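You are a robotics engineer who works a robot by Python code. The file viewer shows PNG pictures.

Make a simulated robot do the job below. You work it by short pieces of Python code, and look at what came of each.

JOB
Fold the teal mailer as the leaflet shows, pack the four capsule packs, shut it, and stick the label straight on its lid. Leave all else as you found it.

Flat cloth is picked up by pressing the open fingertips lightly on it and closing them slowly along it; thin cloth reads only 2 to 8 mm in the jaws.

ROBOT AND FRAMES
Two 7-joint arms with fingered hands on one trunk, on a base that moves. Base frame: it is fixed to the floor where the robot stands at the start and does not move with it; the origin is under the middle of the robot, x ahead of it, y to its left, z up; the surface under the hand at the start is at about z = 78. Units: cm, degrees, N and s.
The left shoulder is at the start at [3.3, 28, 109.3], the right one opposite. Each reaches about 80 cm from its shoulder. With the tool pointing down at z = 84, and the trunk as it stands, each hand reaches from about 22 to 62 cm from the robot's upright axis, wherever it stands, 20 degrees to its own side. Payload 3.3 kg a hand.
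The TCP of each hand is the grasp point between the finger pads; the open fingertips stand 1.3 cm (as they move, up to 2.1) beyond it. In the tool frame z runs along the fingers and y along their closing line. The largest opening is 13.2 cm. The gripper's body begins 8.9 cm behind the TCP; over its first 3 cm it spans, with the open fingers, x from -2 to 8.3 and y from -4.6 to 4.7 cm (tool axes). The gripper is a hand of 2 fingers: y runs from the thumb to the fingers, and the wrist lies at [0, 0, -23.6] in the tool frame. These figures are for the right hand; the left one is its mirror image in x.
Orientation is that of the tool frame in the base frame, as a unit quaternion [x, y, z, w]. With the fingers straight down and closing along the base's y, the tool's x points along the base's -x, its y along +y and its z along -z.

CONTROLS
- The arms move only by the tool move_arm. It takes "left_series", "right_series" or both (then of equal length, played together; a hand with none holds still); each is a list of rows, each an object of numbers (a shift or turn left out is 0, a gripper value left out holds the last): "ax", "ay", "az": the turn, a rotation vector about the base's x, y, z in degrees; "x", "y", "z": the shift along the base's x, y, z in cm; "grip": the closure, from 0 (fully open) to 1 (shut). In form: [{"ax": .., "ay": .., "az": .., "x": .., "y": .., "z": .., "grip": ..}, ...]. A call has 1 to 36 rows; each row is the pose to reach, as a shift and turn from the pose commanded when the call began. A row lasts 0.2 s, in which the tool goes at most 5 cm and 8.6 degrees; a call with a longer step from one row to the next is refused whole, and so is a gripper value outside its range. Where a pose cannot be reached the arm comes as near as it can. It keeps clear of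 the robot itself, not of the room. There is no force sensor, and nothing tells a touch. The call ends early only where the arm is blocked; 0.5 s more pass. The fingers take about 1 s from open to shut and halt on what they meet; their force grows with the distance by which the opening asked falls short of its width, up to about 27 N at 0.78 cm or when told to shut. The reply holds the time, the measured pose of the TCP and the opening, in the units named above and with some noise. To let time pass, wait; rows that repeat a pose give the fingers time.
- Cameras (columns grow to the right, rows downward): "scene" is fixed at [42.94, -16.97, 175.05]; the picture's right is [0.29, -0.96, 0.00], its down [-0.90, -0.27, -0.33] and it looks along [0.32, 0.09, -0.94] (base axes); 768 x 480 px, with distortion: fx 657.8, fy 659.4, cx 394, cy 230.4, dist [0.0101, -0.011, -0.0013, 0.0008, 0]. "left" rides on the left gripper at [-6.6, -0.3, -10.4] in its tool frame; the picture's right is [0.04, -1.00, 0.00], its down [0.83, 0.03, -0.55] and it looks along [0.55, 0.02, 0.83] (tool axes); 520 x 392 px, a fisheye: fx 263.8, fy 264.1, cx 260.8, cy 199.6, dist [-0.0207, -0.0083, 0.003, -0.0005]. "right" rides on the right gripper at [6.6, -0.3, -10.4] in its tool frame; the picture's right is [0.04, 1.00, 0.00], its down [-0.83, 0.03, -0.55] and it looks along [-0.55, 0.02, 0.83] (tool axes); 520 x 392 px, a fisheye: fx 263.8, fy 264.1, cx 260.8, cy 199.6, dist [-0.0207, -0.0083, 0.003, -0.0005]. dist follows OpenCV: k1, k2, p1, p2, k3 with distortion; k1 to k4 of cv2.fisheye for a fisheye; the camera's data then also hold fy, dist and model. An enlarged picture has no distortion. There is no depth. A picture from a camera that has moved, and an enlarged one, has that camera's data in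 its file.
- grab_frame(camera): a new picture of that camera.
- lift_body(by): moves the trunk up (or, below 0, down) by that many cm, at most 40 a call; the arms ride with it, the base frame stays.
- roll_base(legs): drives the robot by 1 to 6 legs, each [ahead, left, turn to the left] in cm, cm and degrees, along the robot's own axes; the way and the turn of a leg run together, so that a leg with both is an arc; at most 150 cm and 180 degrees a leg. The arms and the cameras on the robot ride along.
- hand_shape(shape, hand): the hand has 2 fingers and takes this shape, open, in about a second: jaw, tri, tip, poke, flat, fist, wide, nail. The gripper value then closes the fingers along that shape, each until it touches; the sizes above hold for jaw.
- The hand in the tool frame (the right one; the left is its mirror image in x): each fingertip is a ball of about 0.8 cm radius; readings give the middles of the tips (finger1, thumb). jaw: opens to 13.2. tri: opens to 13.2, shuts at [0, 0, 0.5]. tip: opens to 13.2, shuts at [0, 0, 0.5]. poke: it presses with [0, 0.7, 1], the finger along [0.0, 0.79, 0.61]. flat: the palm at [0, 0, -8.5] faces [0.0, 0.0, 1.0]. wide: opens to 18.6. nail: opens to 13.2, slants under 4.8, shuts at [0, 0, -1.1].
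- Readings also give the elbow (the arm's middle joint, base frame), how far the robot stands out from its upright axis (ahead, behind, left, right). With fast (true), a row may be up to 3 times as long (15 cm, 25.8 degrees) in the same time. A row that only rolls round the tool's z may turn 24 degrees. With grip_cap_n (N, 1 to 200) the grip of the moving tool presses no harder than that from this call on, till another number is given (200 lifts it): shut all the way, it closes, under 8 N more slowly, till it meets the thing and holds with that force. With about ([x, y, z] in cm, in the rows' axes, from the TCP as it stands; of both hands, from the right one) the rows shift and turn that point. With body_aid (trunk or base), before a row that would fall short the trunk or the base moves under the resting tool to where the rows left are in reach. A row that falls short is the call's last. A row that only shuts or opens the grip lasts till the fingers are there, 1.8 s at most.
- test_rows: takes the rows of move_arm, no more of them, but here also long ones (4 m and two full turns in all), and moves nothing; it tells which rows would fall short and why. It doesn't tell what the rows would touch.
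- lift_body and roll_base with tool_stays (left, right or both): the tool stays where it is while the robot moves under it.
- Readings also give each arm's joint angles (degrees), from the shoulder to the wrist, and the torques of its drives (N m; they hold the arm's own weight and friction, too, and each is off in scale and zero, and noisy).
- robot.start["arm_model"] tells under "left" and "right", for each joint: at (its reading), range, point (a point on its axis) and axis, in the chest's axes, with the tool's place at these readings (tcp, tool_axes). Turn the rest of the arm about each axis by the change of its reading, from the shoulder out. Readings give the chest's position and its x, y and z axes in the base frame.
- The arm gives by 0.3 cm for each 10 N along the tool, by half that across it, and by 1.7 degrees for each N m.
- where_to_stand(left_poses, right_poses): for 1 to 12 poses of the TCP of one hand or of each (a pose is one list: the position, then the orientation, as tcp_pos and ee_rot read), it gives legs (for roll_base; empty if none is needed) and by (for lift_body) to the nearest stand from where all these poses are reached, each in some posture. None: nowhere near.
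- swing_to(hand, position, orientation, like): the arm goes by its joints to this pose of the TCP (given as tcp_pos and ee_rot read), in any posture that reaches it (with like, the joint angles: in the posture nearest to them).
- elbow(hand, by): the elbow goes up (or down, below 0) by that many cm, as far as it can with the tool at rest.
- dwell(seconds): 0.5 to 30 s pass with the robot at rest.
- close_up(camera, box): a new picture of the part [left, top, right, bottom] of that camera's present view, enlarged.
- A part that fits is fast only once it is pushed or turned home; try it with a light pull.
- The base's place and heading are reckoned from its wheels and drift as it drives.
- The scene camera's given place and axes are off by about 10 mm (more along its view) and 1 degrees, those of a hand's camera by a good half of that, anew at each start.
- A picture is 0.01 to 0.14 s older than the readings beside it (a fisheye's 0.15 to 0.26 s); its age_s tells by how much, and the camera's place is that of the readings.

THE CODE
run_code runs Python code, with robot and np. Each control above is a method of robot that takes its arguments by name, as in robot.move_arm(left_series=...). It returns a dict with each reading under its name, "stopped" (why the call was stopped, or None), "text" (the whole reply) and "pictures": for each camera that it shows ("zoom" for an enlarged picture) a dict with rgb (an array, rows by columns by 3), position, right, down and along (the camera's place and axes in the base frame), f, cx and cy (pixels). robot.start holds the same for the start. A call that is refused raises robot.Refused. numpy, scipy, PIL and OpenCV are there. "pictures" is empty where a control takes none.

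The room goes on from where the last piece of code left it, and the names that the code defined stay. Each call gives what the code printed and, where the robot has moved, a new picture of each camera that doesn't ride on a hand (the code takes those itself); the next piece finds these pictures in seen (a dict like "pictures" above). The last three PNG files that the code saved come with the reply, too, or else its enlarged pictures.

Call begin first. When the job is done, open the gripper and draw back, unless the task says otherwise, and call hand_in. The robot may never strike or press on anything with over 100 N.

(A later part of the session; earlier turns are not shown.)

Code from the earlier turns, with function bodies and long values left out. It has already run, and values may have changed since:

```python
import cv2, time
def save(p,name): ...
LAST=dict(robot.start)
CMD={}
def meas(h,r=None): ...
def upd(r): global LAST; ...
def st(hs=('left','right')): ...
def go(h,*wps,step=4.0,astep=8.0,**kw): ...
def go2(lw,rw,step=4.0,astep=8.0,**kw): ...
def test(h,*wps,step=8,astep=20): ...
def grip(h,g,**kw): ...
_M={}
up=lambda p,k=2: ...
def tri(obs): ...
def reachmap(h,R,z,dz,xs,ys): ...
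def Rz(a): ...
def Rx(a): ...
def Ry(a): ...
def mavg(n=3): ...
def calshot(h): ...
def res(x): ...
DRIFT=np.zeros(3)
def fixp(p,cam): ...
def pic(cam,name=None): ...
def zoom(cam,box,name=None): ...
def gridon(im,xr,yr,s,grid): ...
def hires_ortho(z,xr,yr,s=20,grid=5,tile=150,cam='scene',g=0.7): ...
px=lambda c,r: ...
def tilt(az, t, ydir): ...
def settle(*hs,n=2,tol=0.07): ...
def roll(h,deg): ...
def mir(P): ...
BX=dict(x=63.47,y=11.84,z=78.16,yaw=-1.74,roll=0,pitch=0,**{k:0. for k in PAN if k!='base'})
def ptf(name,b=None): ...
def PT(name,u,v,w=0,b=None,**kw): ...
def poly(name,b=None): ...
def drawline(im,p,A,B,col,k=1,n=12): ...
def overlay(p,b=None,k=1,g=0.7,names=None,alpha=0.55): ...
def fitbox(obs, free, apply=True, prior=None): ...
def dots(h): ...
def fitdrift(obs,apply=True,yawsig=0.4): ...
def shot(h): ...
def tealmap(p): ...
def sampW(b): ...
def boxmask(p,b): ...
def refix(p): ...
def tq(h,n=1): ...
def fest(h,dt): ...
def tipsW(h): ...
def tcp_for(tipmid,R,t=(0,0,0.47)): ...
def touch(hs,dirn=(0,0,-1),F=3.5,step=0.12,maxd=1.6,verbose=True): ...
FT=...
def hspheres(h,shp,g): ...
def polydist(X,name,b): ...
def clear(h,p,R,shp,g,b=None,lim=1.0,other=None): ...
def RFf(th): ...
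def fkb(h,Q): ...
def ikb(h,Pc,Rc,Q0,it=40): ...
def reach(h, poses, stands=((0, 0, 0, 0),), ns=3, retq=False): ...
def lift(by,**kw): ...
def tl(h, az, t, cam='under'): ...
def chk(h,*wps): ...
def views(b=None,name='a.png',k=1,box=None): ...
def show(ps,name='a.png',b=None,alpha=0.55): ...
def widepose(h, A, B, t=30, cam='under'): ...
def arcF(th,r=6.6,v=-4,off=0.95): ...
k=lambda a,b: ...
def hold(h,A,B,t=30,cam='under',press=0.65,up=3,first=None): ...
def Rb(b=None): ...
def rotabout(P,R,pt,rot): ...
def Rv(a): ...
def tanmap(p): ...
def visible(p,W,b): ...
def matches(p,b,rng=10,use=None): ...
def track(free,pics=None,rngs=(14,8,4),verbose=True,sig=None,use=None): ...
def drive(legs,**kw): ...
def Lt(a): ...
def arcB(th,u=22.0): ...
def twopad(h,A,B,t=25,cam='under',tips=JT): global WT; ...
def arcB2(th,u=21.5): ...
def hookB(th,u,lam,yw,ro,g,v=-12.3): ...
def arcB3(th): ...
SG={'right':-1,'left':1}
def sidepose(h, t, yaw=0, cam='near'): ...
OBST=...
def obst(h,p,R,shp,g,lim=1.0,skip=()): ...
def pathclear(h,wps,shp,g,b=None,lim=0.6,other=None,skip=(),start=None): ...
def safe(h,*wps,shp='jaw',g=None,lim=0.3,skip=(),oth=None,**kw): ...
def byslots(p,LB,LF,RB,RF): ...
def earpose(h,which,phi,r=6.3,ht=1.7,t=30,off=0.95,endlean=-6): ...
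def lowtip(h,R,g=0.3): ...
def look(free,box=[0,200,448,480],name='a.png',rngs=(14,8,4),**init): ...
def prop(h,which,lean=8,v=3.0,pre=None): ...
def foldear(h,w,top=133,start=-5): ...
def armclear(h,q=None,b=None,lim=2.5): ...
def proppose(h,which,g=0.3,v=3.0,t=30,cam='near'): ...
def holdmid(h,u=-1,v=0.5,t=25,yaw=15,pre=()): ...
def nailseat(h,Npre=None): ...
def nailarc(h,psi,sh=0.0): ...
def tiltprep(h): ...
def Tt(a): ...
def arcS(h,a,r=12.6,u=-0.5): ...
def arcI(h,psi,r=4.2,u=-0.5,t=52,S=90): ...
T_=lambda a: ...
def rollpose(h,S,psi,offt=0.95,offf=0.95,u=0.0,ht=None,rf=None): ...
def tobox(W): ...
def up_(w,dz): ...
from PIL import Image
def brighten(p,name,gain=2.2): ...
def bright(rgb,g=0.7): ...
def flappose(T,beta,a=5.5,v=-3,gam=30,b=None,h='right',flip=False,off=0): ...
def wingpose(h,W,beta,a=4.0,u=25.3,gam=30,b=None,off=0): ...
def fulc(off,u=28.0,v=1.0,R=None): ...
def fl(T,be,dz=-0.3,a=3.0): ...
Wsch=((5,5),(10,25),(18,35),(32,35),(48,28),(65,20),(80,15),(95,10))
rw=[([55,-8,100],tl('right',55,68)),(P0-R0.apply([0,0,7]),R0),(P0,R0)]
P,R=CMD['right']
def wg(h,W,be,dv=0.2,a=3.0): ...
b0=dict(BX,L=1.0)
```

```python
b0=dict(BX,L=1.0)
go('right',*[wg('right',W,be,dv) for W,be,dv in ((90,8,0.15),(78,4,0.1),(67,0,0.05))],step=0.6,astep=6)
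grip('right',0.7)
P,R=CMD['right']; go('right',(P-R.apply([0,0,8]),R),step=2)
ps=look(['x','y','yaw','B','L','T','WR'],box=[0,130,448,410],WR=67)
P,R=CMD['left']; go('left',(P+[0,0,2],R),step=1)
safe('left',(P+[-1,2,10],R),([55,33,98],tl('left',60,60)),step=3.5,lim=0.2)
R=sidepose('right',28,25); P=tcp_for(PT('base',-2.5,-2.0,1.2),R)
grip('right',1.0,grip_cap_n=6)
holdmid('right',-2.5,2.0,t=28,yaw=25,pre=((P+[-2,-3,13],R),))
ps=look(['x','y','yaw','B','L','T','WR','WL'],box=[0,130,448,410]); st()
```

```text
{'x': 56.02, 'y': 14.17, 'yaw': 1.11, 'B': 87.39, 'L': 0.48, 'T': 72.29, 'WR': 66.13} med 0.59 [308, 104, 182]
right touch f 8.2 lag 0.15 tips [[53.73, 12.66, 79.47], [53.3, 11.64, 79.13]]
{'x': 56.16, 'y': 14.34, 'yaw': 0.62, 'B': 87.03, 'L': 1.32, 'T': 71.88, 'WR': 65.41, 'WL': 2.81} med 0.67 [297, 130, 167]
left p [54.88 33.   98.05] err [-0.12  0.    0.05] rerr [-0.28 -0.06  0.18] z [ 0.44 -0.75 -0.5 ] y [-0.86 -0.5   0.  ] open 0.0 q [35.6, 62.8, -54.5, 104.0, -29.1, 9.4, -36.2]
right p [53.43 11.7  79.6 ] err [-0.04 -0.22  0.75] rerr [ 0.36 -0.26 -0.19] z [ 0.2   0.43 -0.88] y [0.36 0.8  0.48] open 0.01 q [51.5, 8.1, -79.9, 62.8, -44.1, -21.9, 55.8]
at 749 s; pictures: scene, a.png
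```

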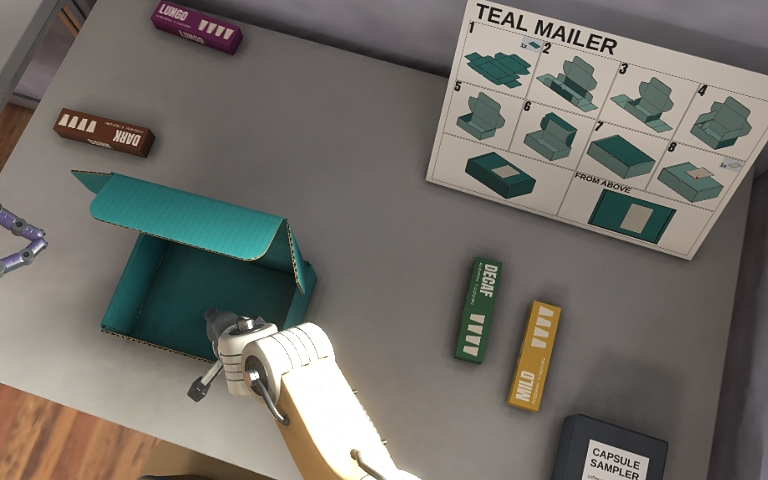

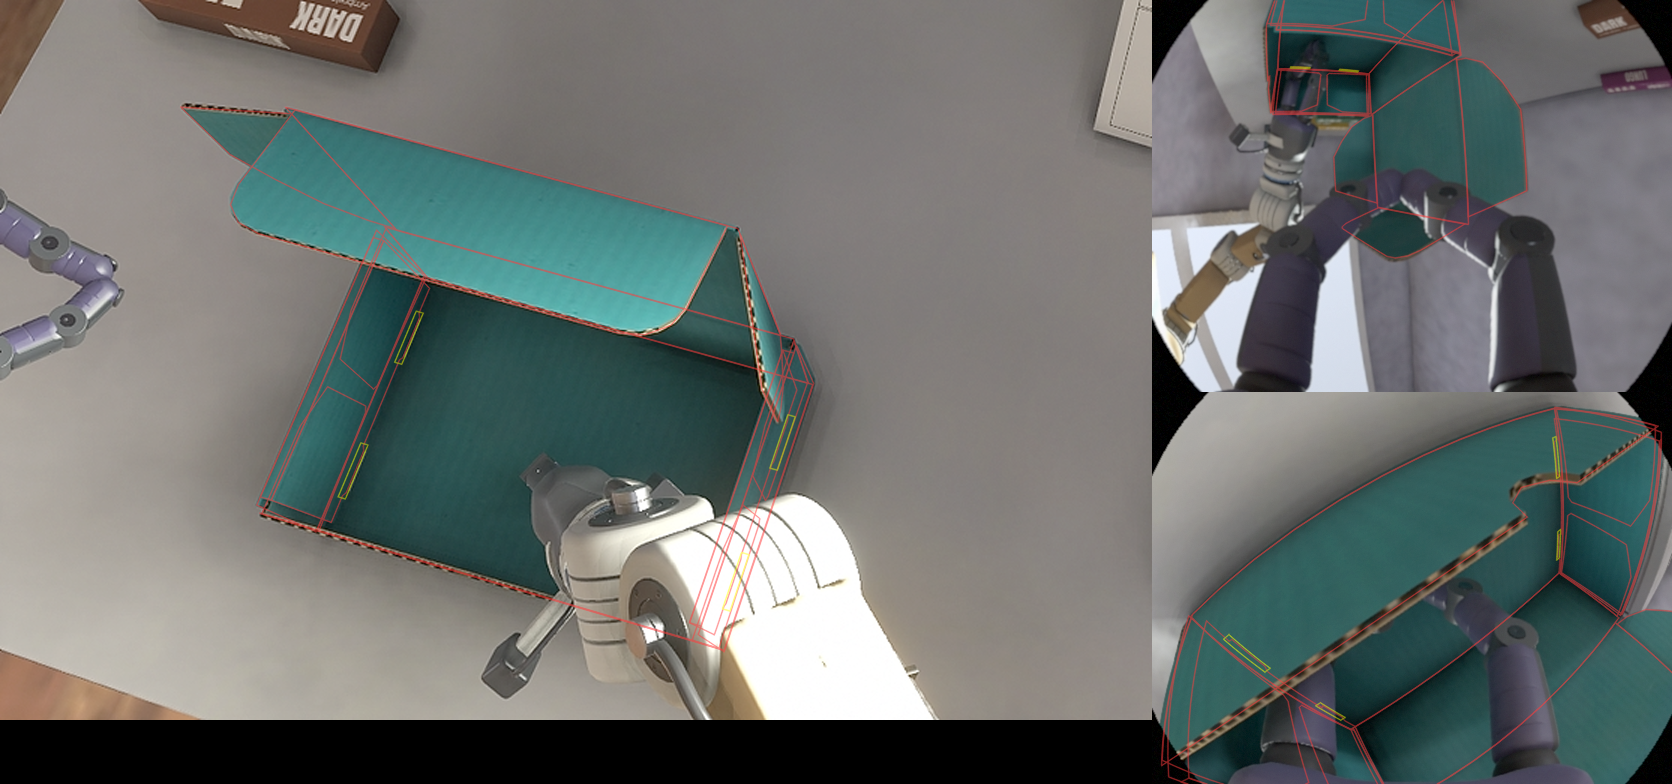

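```python
go('right',(CMD['right'][0]+[0,0,0.15],))
grip('left',0.7,grip_cap_n=20)
b0=dict(BX)
P0,R0=wg('left',BX['WL'],5,0.0)
lw=[(P0-R0.apply([0,0,7]),R0),(P0,R0)]
chk('left',*lw,*[wg('left',W,be) for W,be in Wsch+((100,10),)])
safe('left',*lw,step=3,lim=0.5)
ps=look(['x','y','yaw','B','L','T','WL'],box=[0,130,448,410]); st()
```

```text
{'x': 56.25, 'y': 14.41, 'yaw': 0.65, 'B': 86.99, 'L': 1.47, 'T': 71.34, 'WL': 1.53} med 0.66 [296, 165, 168]
left p [64.53 29.26 95.56] err [-0.    0.11 -0.12] rerr [-0.13 -0.08  0.08] z [ 0.12 -0.9  -0.42] y [-0.99 -0.15  0.03] open 3.96 q [70.0, 21.1, -97.2, 22.4, -38.3, 67.7, -56.9]
right p [53.44 11.94 79.63] err [-0.03  0.02  0.63] rerr [ 0.39 -0.13 -0.27] z [ 0.19  0.43 -0.88] y [0.36 0.8  0.48] open 0.01 q [51.6, 8.2, -79.7, 63.3, -44.4, -22.2, 56.1]
at 754 s; pictures: scene, a.png
```

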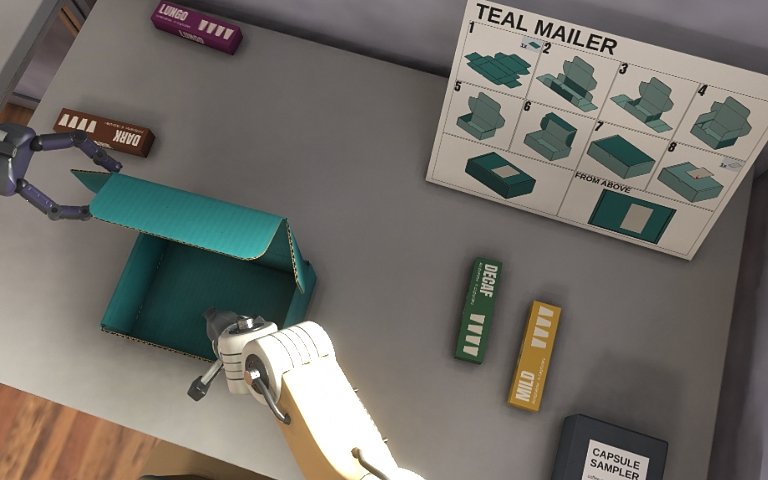

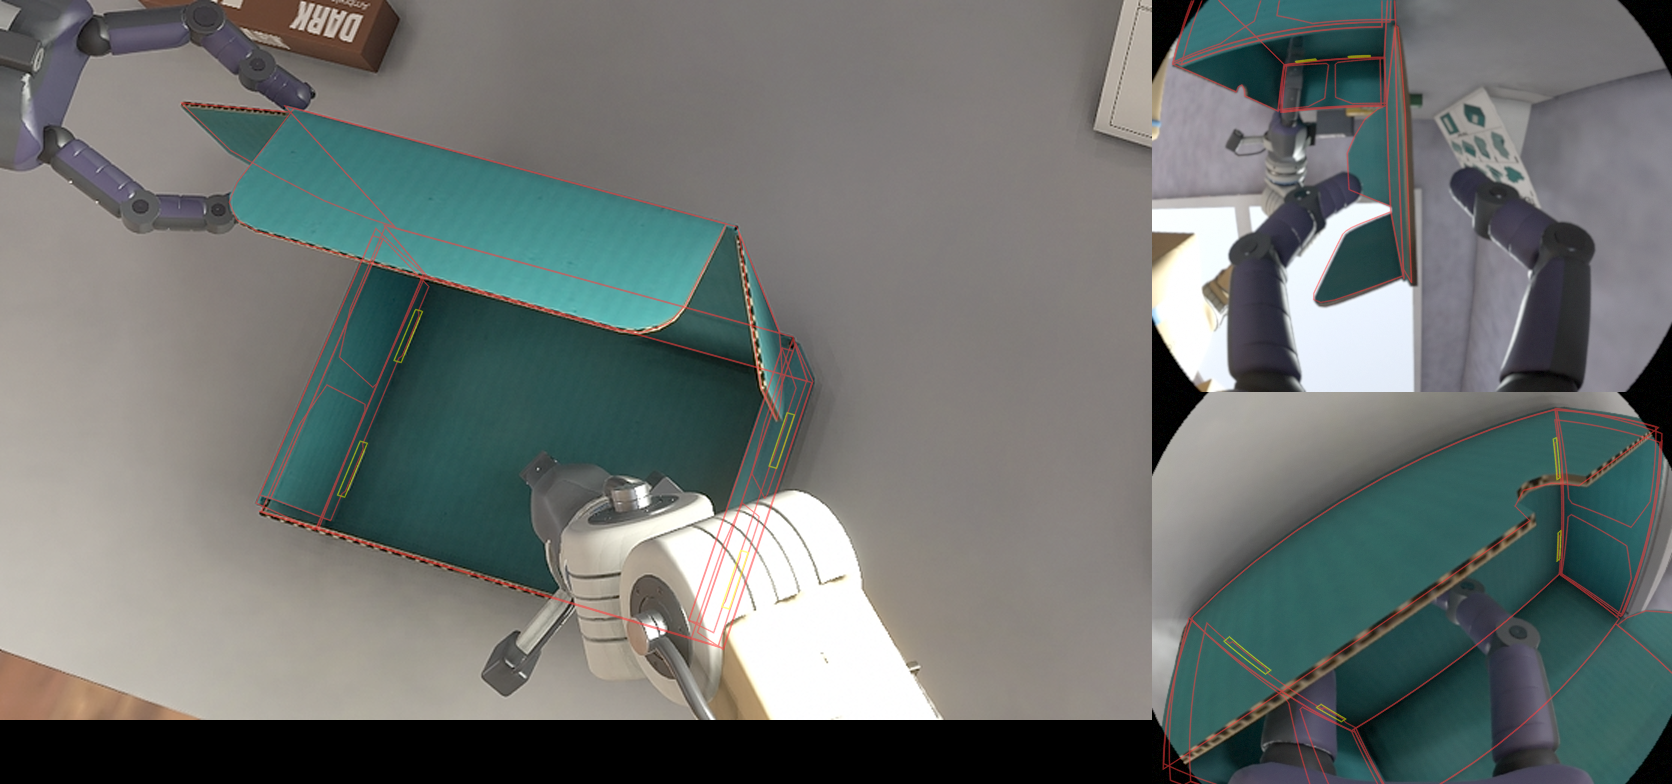

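```python
b0=dict(BX)
def wg(h,W,be,dv=0.2,a=3.0,du=0.0): 
    P,R=wingpose(h,W,be,a=a,gam=25,b=b0); return P+Rb().apply([du,-SG[h]*dv,0]),R
go('left',wg('left',b0['WL'],5,0.1)); grip('left',1.0,grip_cap_n=20)
for W,be,dv,du in ((6,16,0.15,-0.2),(11,26,0.2,-0.5),(18,35,0.25,-0.7),(25,35,0.25,-0.8),(33,35,0.25,-0.8),(41,32,0.25,-0.8),(50,28,0.25,-0.7)):
    go('left',wg('left',W,be,dv,du=du),step=0.6,astep=6)
    print(W,(meas('left')[0]-CMD['left'][0]).round(2),(meas('right')[0]-CMD['right'][0]).round(2),LAST['left_opening'])
ps=look(['x','y','yaw','B','L','T','WL'],box=[0,130,448,410],WL=55)
```

```text
6 [-0.2   0.05 -0.03] [0.01 0.03 0.62] 0.09
11 [ 0.01  0.03 -0.03] [-0.01  0.06  0.61] 0.08
18 [0.01 0.06 0.04] [ 0.02 -0.03  0.59] 0.03
25 [-0.13  0.06  0.01] [0.02 0.01 0.58] 0.02
33 [-0.01 -0.08  0.13] [0.02 0.02 0.57] 0.02
41 [-0.03 -0.    0.05] [-0.   -0.05  0.57] 0.01
50 [-0.01  0.15 -0.09] [-0.01 -0.07  0.56] 0.01
{'x': 56.33, 'y': 14.59, 'yaw': 2.48, 'B': 88.35, 'L': -0.08, 'T': 71.95, 'WL': 59.75} med 0.69 [301, 63, 162]
at 763 s; pictures: scene, a.png
```

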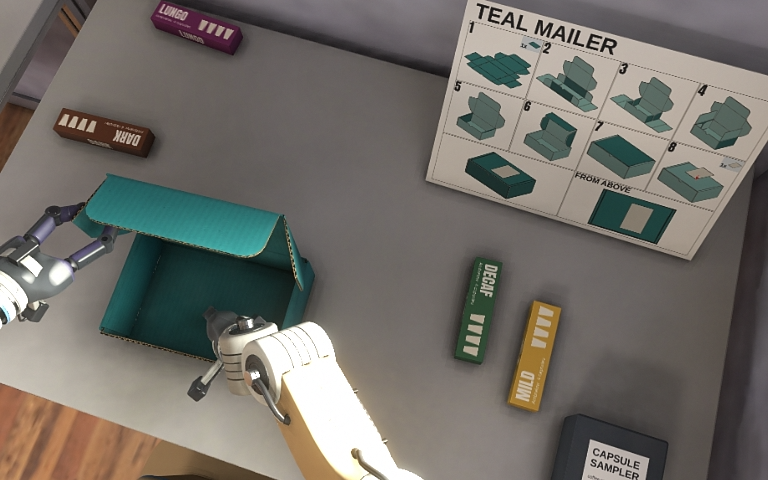

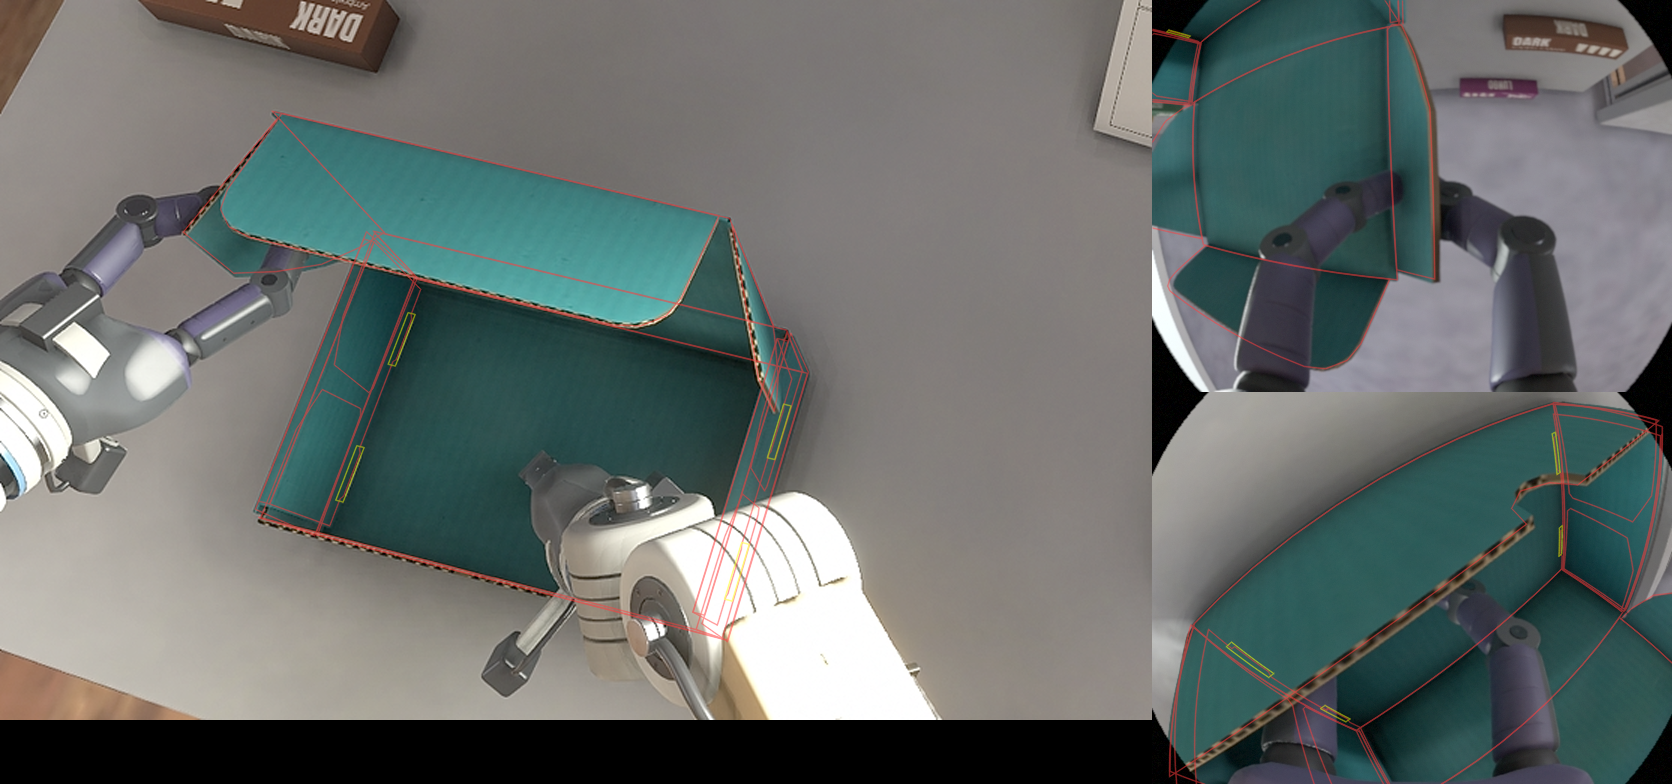

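```python
b0=dict(BX,L=1.0)
for W,be,dv in ((62,22,0.2),(72,19,0.25),(82,15,0.3),(92,12,0.3),(100,10,0.3)):
    go('left',wg('left',W,be,dv,du=-0.2),step=0.6,astep=6)
BX['WL']=100; track(['x','y','yaw','B','L','T','WL'],[zoom('scene',[0,130,448,410]),pic('left'),pic('right')])
b0=dict(BX,L=1.0)
go('left',*[wg('left',W,be,dv,du=-0.2) for W,be,dv in ((90,8,0.15),(78,4,0.1),(67,0,0.05))],step=0.6,astep=6)
grip('left',0.7)
P,R=CMD['left']; go('left',(P-R.apply([0,0,8]),R),step=2)
BX['WL']=66
P,R=CMD['right']; go('right',(P+[0,0,2],R),step=1)
safe('right',(P+[-1,-2,10],R),([52,-8,97],tl('right',40,55)),step=3.5,lim=0.2)
ps=look(['x','y','yaw','F','B','L','T','WR','WL'],box=[0,130,448,410]); st()
```

```text
{'x': 56.2, 'y': 14.44, 'yaw': 2.54, 'B': 87.87, 'L': 1.84, 'T': 72.16, 'WL': 85.25} med 0.6 [288, 33, 165]
STOP: None
left joints allow a turn about the tool's z of: [140.0, -250.0]
left wanted [60.71 27.24 95.74] got [60.59 28.27 95.79]
Traceback (most recent call last):
  File "code140", line 6, in <module>
    go('left',*[wg('left',W,be,dv,du=-0.2) for W,be,dv in ((90,8,0.15),(78,4,0.1),(67,0,0.05))],step=0.6,astep=6)
    ~~^^^^^^^^^^^^^^^^^^^^^^^^^^^^^^^^^^^^^^^^^^^^^^^^^^^^^^^^^^^^^^^^^^^^^^^^^^^^^^^^^^^^^^^^^^^^^^^^^^^^^^^^^^^
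  File "code6", line 61, in go
    return play({h:interp(*CMD[h],wps,step,astep)},**kw)
  File "code6", line 57, in play
    raise RuntimeError('move fell short')
RuntimeError: move fell short
at 769 s; pictures: scene, 1390_zoom.png
```

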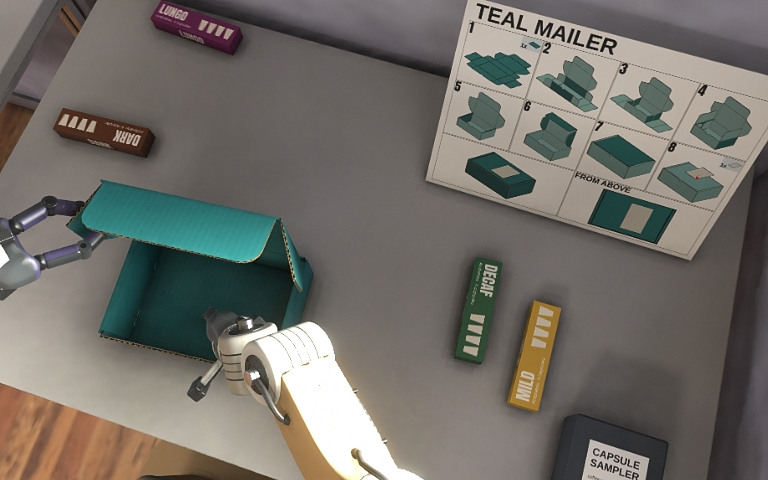

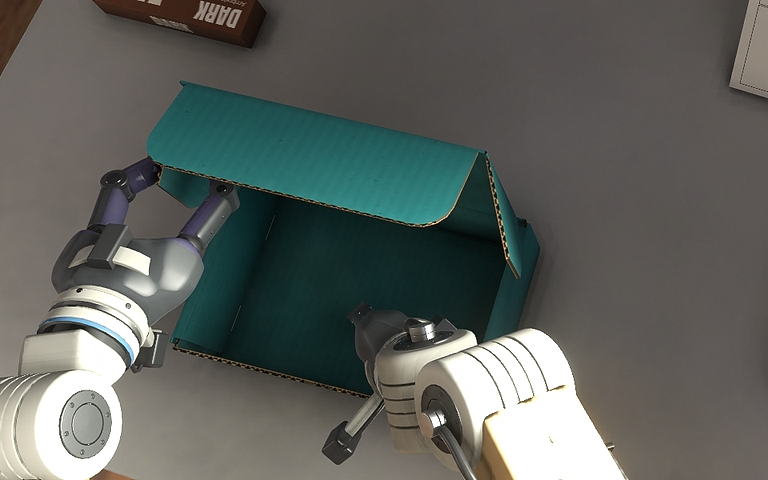

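```python
upd(robot.dwell(seconds=0.6)); st(); print(LAST['left_joint torques'], LAST['left_elbow'])
ps=look(['x','y','yaw','F','B','L','T','WR','WL'],box=[0,130,448,410],WL=60)
```

```text
left p [60.6  28.27 95.78] err [ 0.01  0.   -0.01] rerr [0. 0. 0.] z [ 0.76 -0.48 -0.44] y [-0.53 -0.85  0.01] open 0.01 q [11.6, 33.8, -28.9, 108.2, -20.8, -29.7, -48.2]
right p [53.4  11.86 79.63] err [-0.07 -0.06  0.63] rerr [ 0.4  -0.04 -0.13] z [ 0.19  0.44 -0.88] y [0.36 0.8  0.48] open 0.01 q [51.6, 8.2, -79.7, 63.2, -44.3, -22.1, 56.0]
[11.56, 1.08, 4.65, 4.94, 1.2, 0.84, -0.02] [20.75, 54.94, 105.74]
{'x': 56.0, 'y': 14.6, 'yaw': 3.66, 'F': 87.19, 'B': 88.0, 'L': 1.82, 'T': 72.36, 'WR': 66.07, 'WL': 57.67} med 0.64 [298, 134, 162]
at 769 s; pictures: scene, a.png
```

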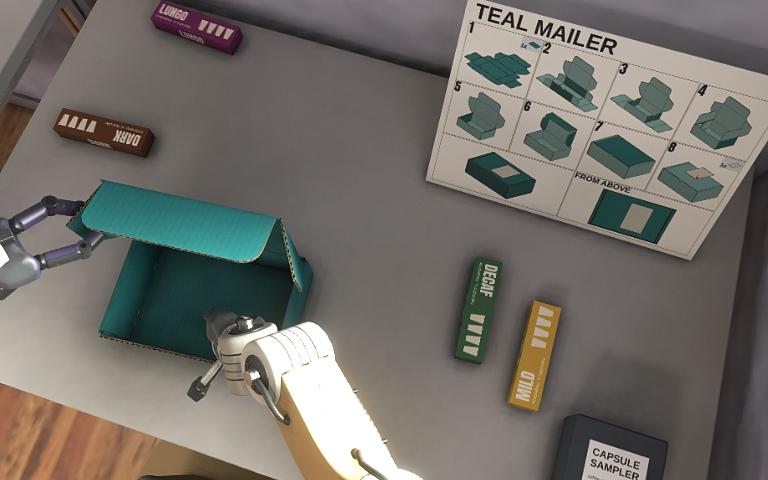

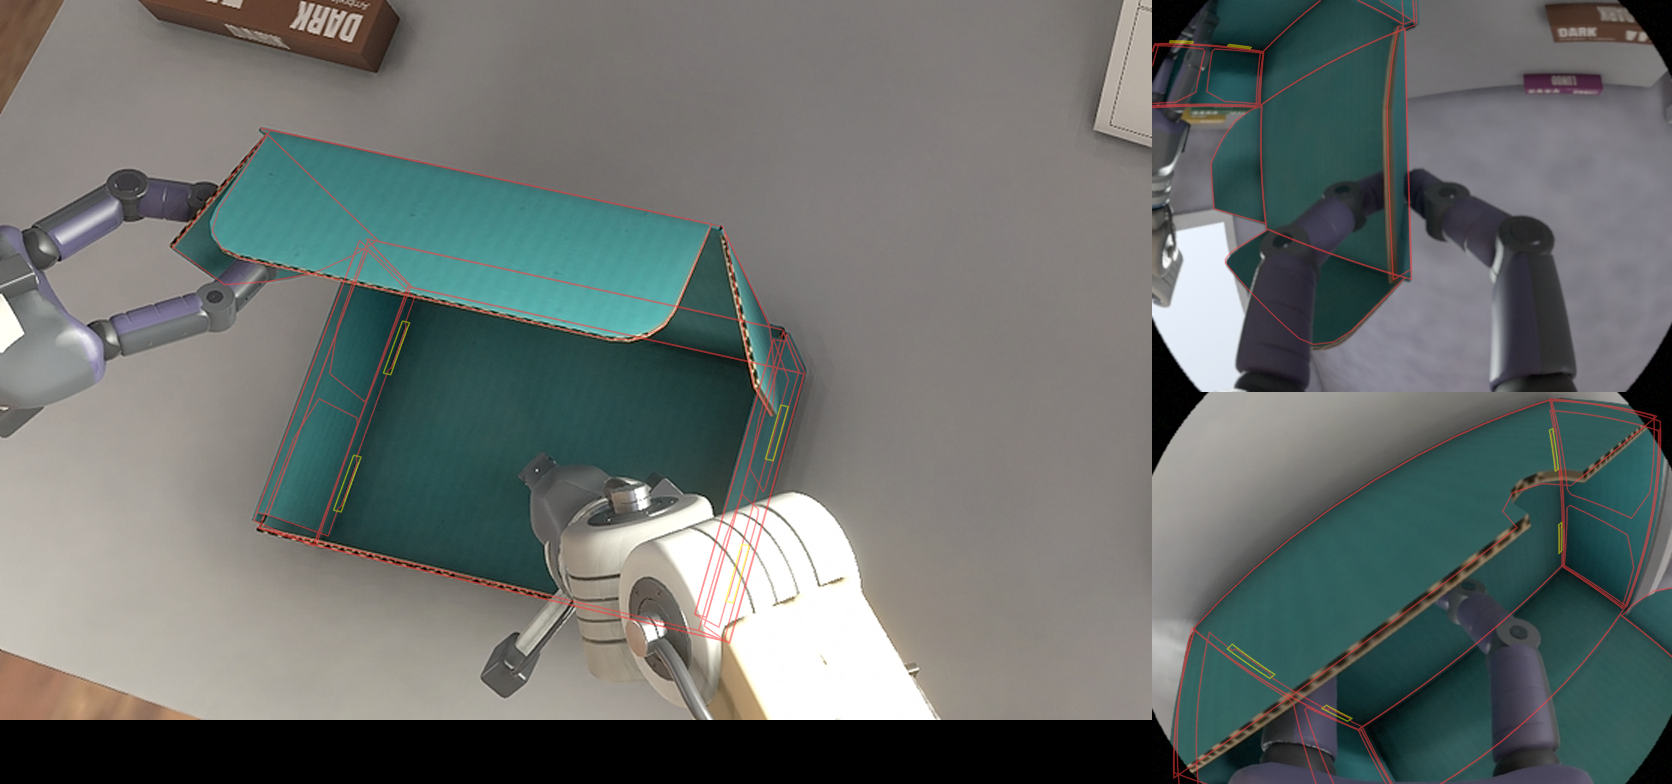

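```python
b0=dict(BX,L=1.5)
sch=((62,6,0.1),(72,6,0.2),(82,4,0.3),(92,-2,0.4),(101,-9,0.5),(106,-14,0.55))
wps=[wg('left',W,be,dv,du=-0.1) for W,be,dv in sch]
print(test('left',*wps,step=1,astep=6)[:300])
chk('left',*wps)
for w in wps:
    go('left',w,step=0.6,astep=6); print((meas('left')[0]-CMD['left'][0]).round(2),(meas('right')[0]-CMD['right'][0]).round(2))
ps=look(['x','y','yaw','B','L','T','WL'],box=[0,130,448,410],WL=98)
```

```text
every row is in reach
left fingertips at the last pose, as now bent (base frame): [[60.8, 23.9, 95.5], [60.5, 25.2, 95.5]]
[-0.01 -0.21 -0.04] [-0.06 -0.07  0.61]
[ 0.05 -0.04 -0.07] [-0.03 -0.1   0.61]
[ 0.04  0.02 -0.08] [ 0.12 -0.17  0.46]
[ 0.17 -0.16  0.09] [ 0.11 -0.24  0.47]
[ 0.07 -0.03 -0.05] [-0.04 -0.26  0.69]
[ 0.12 -0.14 -0.01] [-0.02 -0.29  0.67]
{'x': 56.31, 'y': 14.13, 'yaw': 1.86, 'B': 88.09, 'L': 4.77, 'T': 72.82, 'WL': 105.32} med 0.84 [267, 63, 164]
at 774 s; pictures: scene, a.png
```

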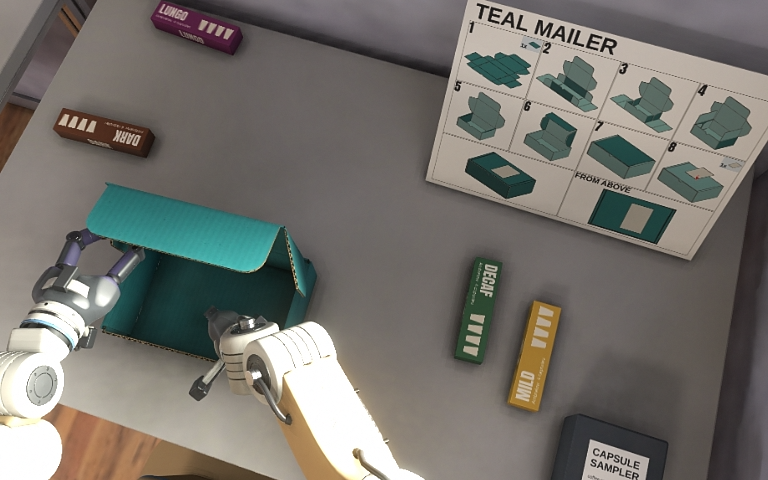

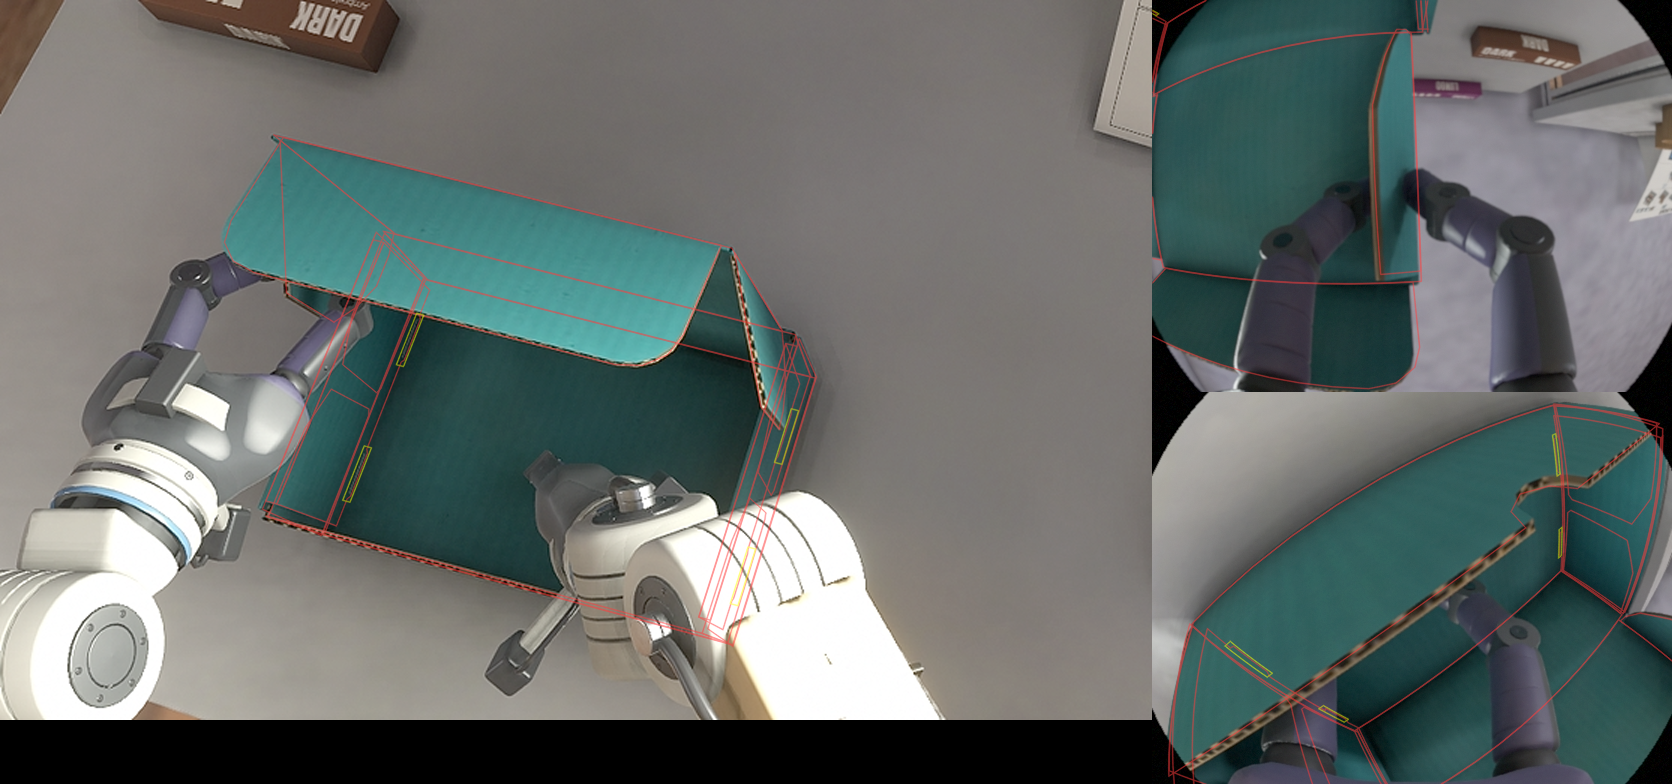

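```python
b0=dict(BX,L=1.5)
go('left',*[wg('left',W,be,dv,du=0.1) for W,be,dv in ((92,-6,0.2),(80,-3,0.1),(68,0,0.0))],step=0.6,astep=6)
grip('left',0.7)
P,R=CMD['left']; go('left',(P-R.apply([0,0,8]),R),step=2)
BX['WL']=67; BX['L']=2
P,R=CMD['right']; go('right',(P+[0,0,2],R),step=1)
safe('right',(P+[-1,-2,10],R),([46,-6,97],tl('right',40,45)),step=3.5,lim=0.2)
ps=look(['x','y','yaw','F','B','L','T','WR','WL'],box=[0,130,448,410]); st()
save(hires_ortho(81.9,(50,78),(-38,-16),s=40,grid=1,tile=100),'z1.png')
save(hires_ortho(81.9,(70,106),(24,53),s=30,grid=1,tile=100),'z2.png')
```

```text
{'x': 56.56, 'y': 14.25, 'yaw': 1.87, 'F': 84.45, 'B': 90.7, 'L': -2.44, 'T': 71.53, 'WR': 65.88, 'WL': 69.17} med 0.4 [360, 142, 313]
left p [54.37 29.06 99.15] err [ 0.05 -0.32  0.02] rerr [ 0.03 -0.11  0.05] z [ 0.85 -0.31 -0.43] y [-0.34 -0.94  0.  ] open 3.75 q [-4.3, 30.5, -29.6, 128.7, 3.7, -47.1, -65.0]
right p [46.   -6.22 97.06] err [ 0.   -0.22  0.06] rerr [0.19 0.13 0.1 ] z [ 0.54  0.46 -0.71] y [-0.64  0.76  0.  ] open 0.01 q [44.4, 63.0, -72.1, 138.2, -33.2, -42.9, -3.5]
at 782 s; pictures: scene, a.png, z1.png, z2.png
```

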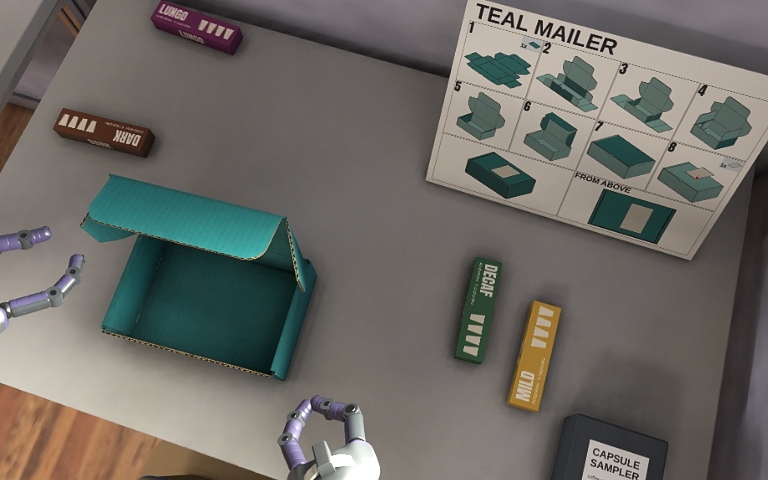

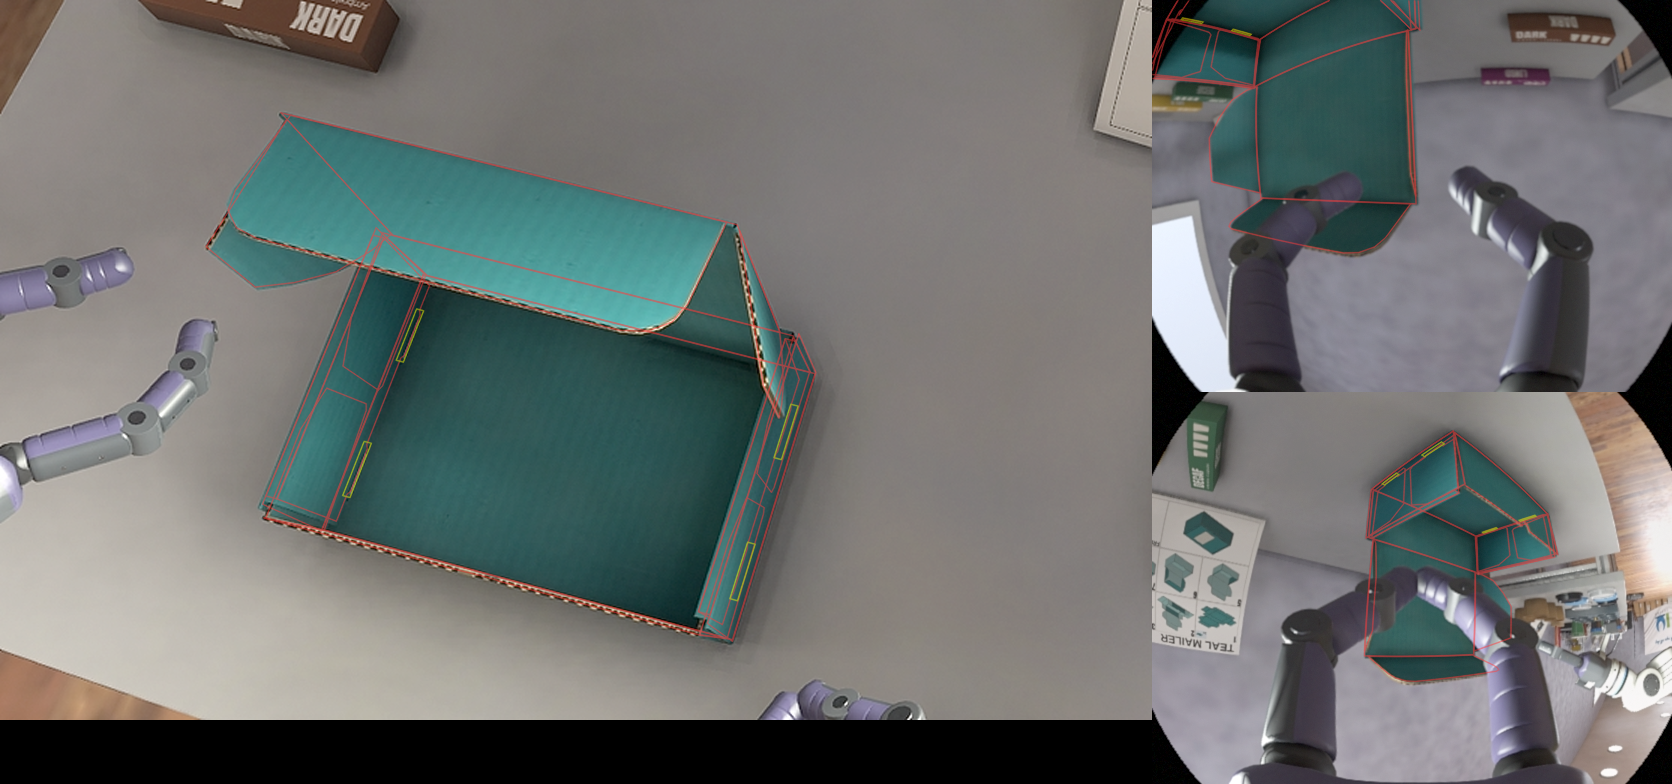

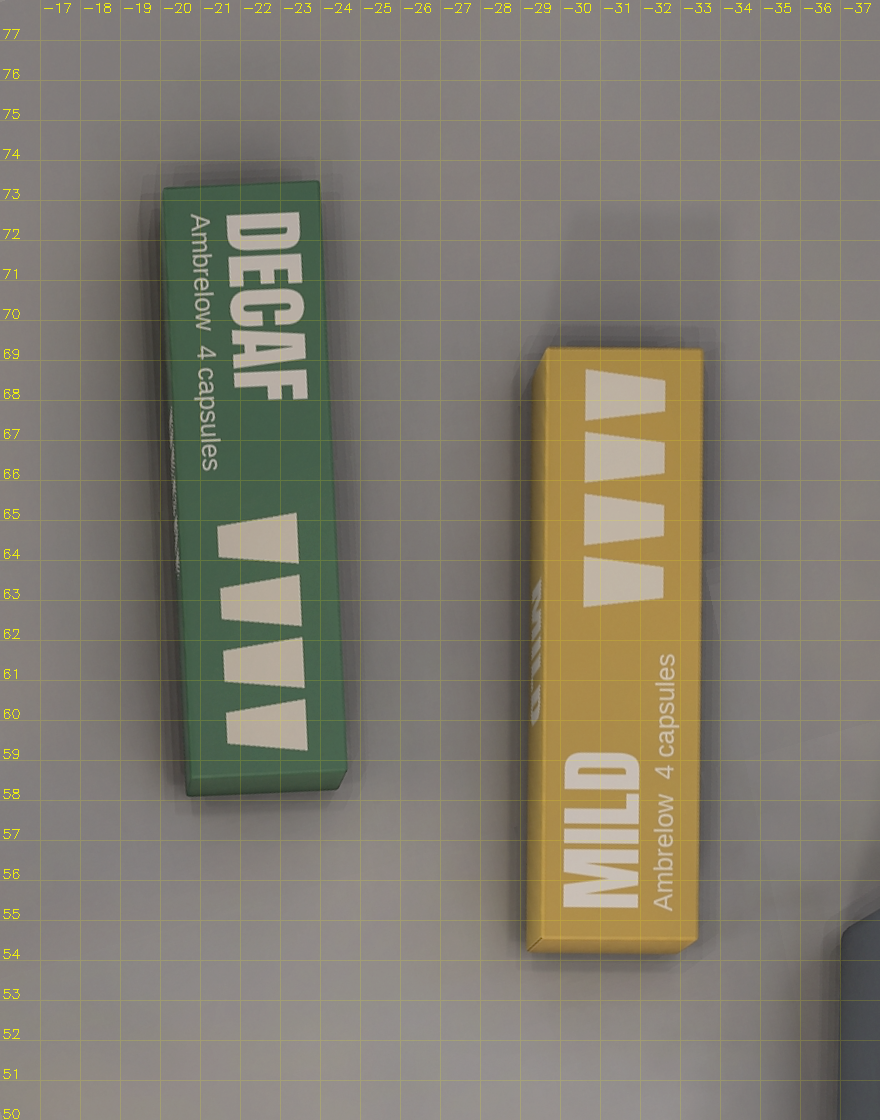

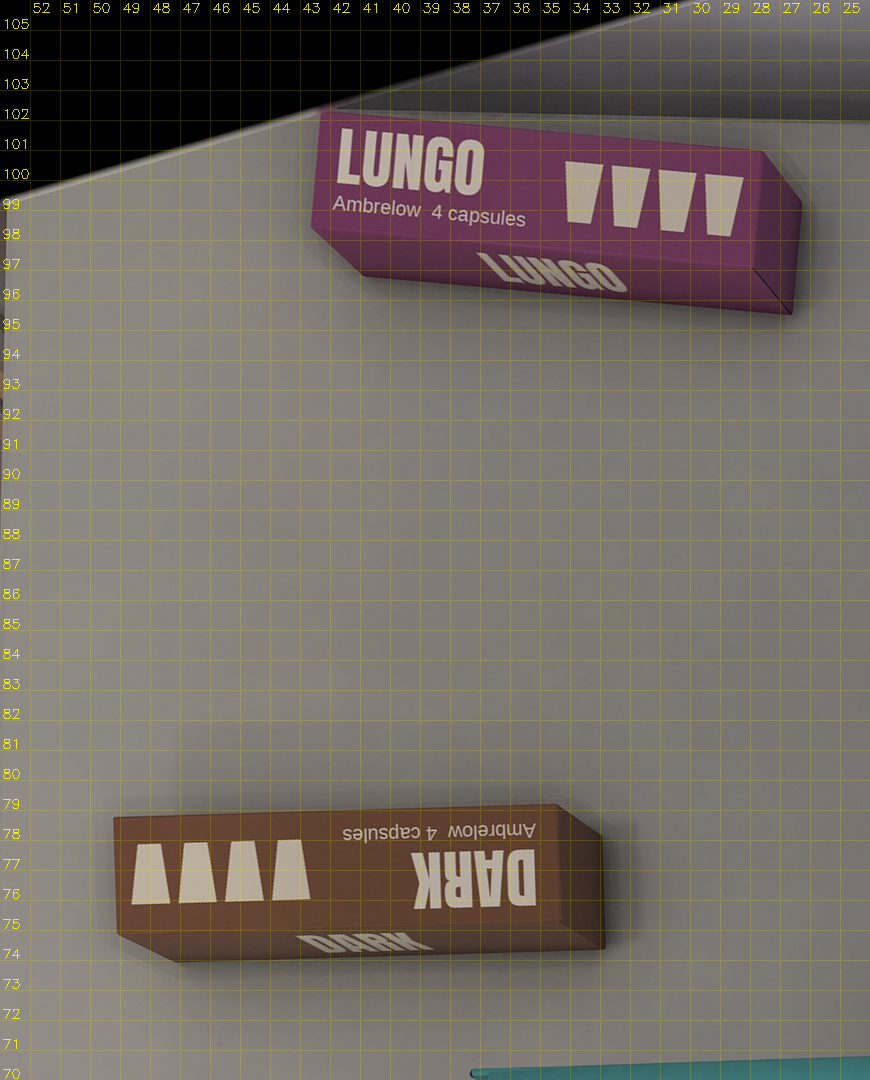

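```python
PK={'DECAF':(66.03,-22.37,2.56),'MILD':(61.92,-31.55,-0.57),'DARK':(77.03,41.78,91.67),'LUNGO':(99.7,35.12,84.8)}
for n,(x,y,a) in PK.items(): OBST[n]=(x,y,a,14.75,3.93,3.93)
BX.update(x=56.27,F=87,B=88,L=1)
def packpose(h,x,y,yaw,t=20,z=81.0): R=Rz(yaw)*tl(h,0,t); return tcp_for([x,y,z],R),R
def inbox(h,u,v,dz=0,t=20,z=81.0,dyaw=0):
    X=PT('base',u,v); return packpose(h,X[0],X[1],BX['yaw']+dyaw,t,z+0.28+dz)
for t in (15,20,25):
    for dz in (0,4,8.8):
        print(t,dz,clear('right',*inbox('right',0.2,-4,dz,t),'jaw',0.72,lim=2))
stands=[(dx,0,dz,0) for dx in (4,7,10) for dz in (-16,-8,0)]
poses=[packpose('right',*PK['DECAF']),packpose('right',*PK['MILD']),packpose('right',*PK['MILD'],z=90),inbox('right',-7,-4,9),inbox('right',0.2,3.3,9),inbox('right',0.2,3.3,0)]
print(reach('right',poses,stands,ns=6).round(0).T)
print([ (k,LAST[k]) for k in LAST if 'stand' in k or 'chest' in k or 'trunk' in k])
print({k:[t[0] for t in v] for k,v in FT.items()})
```

```text
15 0 [(1.12, 'IR', 't1'), (1.12, 'PR', 't1'), (1.75, 'SR', 't1'), (1.78, 'EFR', 't1')]
15 4 []
15 8.8 [(1.57, 'T', 'cam')]
20 0 [(1.12, 'IR', 't1'), (1.13, 'PR', 't1'), (1.67, 'EFR', 't1'), (1.75, 'SR', 't1'), (1.85, 'F', 'cam')]
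20 4 []
20 8.8 []
25 0 [(1.12, 'IR', 't1'), (1.14, 'PR', 't1'), (1.42, 'F', 'cam'), (1.57, 'EFR', 't1'), (1.75, 'SR', 't1')]
25 4 []
25 8.8 []
[[29. 29. 33. 27. 32. 32. 26. 33. 33.]
 [28. 29. 34. 26. 35. 35. 26. 35. 38.]
 [20. 27. 30. 17. 26. 36. 14. 25. 33.]
 [11.  8.  7.  9.  5.  4.  7.  2.  3.]
 [-0.  2.  2. -0.  4.  3. -0.  1.  6.]
 [ 2.  2.  4.  4.  3.  7.  2.  5.  9.]]
[('trunk travel left (down, up)', [-58.0, 18.1]), ('stands out', [46.1, 29.1, 48.7, 59.3]), ('chest position', [11.58, 11.49, 129.91]), ('chest axes', [[1.0, 0.0007, -0.0085], [-0.0007, 1.0, 0.0007], [0.0085, -0.0007, 1.0]])]
{'jaw': [0.0, 0.4, 0.7, 0.85, 1], 'nail': [0.64, 1], 'wide': [0], 'poke': [0], 'flat': [0]}
at 782 s; pictures: none, as the robot has not moved
```

```python
print(_M['right'][5].T)
def packpose(h,x,y,yaw,t=20,z=81.0,lean=0): R=Rz(yaw)*Rx(-SG[h]*lean)*tl(h,0,t); return tcp_for([x,y,z],R),R
def inbox(h,u,v,dz=0,t=20,z=81.0,dyaw=0,lean=0):
    X=PT('base',u,v); return packpose(h,X[0],X[1],BX['yaw']+dyaw,t,z+0.28+dz,lean)
stands=[(7,dy,dz,0) for dy in (-4,0,5) for dz in (-8,0,6)]
for lean in (0,8):
  for t in (20,28):
    poses=[packpose('right',*PK['DECAF'],t=t,lean=lean),packpose('right',*PK['MILD'],t=t,lean=lean),inbox('right',-7,-4,9,t=t,lean=lean),inbox('right',0.2,-4,9,t=t,lean=lean),inbox('right',0.2,2,9,t=t,lean=lean),inbox('right',0.2,2,0,t=t,lean=lean)]
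    M,Q=reach('right',poses,stands,ns=6,retq=True); print(lean,t); print(M.round(0).T); print(Q[4,4].round(0))
```

```text
[[ -66.  -23. -147.    2.  -84. -115. -172.]
 [ 170.  147.  147.  144.   84.  115.  172.]]
0 20
[[33. 31. 43. 32. 32. 43. 28. 33. 44.]
 [34. 35. 44. 35. 35. 45. 28. 36. 45.]
 [ 1.  8. 17.  5.  4. 19. 12. 12. 18.]
 [ 3.  9. 11. 10. 10. 16. 18. 18. 21.]
 [-1.  1.  1.  2.  5.  8.  8. 11. 15.]
 [ 1.  1. -3.  5.  9.  6. 14. 17. 18.]]
[ 34. -18. -70.  75.  51. -99. -72.]
0 28
[[37. 44. 56. 40. 45. 57. 38. 46. 56.]
 [39. 48. 59. 42. 50. 59. 42. 51. 59.]
 [-1. 11. 21.  1.  9. 21.  4. 10. 22.]
 [ 1. 13. 17.  6. 17. 23. 14. 15. 30.]
 [ 2.  4.  6.  1. 11. 14.  5. 17. 22.]
 [ 5.  5. -1. 11. 14.  9. 18. 23. 20.]]
[ 32. -12. -57.  83. -37. -96.   2.]
8 20
[[35. 34. 44. 33. 34. 44. 29. 35. 43.]
 [40. 37. 45. 37. 36. 44. 29. 36. 44.]
 [ 7. 14. 21. 13. 13. 26. 16. 22. 25.]
 [12. 13. 17. 19. 20. 23. 26. 26. 30.]
 [ 2.  3.  8.  8.  9. 14. 17. 18. 21.]
 [ 4.  8.  4. 10. 15. 14. 19. 24. 24.]]
[  83.  -14. -108.   79.  -65.  -24.   91.]
8 28
[[44. 46. 56. 42. 47. 56. 40. 47. 55.]
 [41. 50. 59. 46. 51. 58. 44. 51. 57.]
 [ 1. 17. 27.  5. 17. 29. 11. 18. 31.]
 [ 8. 16. 22. 15. 19. 29. 23. 25. 30.]
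 [ 6.  9. 12.  8. 14. 19. 13. 18. 27.]
 [10. 11.  6. 16. 19. 16. 20. 29. 26.]]
[ 29.  -9. -52.  89. -44. -90.   9.]
at 782 s; pictures: none, as the robot has not moved
```

```python
safe('left',([52,33,99],None),([52,42,98],tl('left',25,45)),lim=0.8)
safe('right',([50,-16,97],tl('right',20,45),0.3),lim=1)
drive([[5,5,0]])
go2([([56,36,98],tl('left',25,60),0.0)],[([64,-12,93],tl('right',30,55),0.0)],grip_cap_n=25)
o2,i2=dots('right'); print(len(o2))
safe('right',([58,-30,93],tl('right',20,50)),lim=1)
o1,i1=dots('right'); Image.fromarray(np.vstack([i1,i2])).save('z1.png'); print(len(o1)); D0=np.array(DRIFT); fitdrift(o1+o2); print(DRIFT)
h='right'
P,R=packpose(h,*PK['DECAF'],t=27,z=80.8)
safe(h,(P+[0,0,8],R,0.52),lim=1,g=0.52)
def packpoly(x,y,a,z): return np.array([Rz(a).apply([su*7.375,sv*1.965,0])+[x,y,z] for su,sv in ((1,1),(1,-1),(-1,-1),(-1,1))])
def drawpacks(p,packs,z=81.93):
    im=np.ascontiguousarray(bright(p['rgb']))
    for pk in packs:
        Q=packpoly(*pk,z)
        for i in range(4): drawline(im,p,Q[i],Q[(i+1)%4],(255,60,60),1)
    return im
p=pic('right'); Image.fromarray(cv2.resize(drawpacks(p,[PK['DECAF'],PK['MILD']]),None,fx=2,fy=2)).save('z2.png'); st()
```

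```text
drive None [16.46, 16.84, 0.2]
3
3
drift change [-0.    0.14 -0.01] res [0.05 0.07 0.08 0.07 0.02 0.02]
[-0.32 -0.02 -0.14]
left p [55.87 36.36 97.83] err [-0.13  0.36 -0.17] rerr [ 0.31 -0.02 -0.02] z [ 0.78 -0.36 -0.5 ] y [-0.42 -0.91 -0.01] open 13.17 q [-6.9, 44.1, -27.2, 133.1, -7.3, -44.7, -49.0]
right p [ 65.79 -22.33  89.11] err [-0.03  0.05 -0.11] rerr [ 0.3  -0.06  0.11] z [ 0.45  0.03 -0.89] y [-0.05  1.    0.01] open 7.99 q [53.7, 54.1, -64.3, 86.5, -54.9, -28.4, 12.0]
at 794 s; pictures: scene, z1.png, z2.png
```

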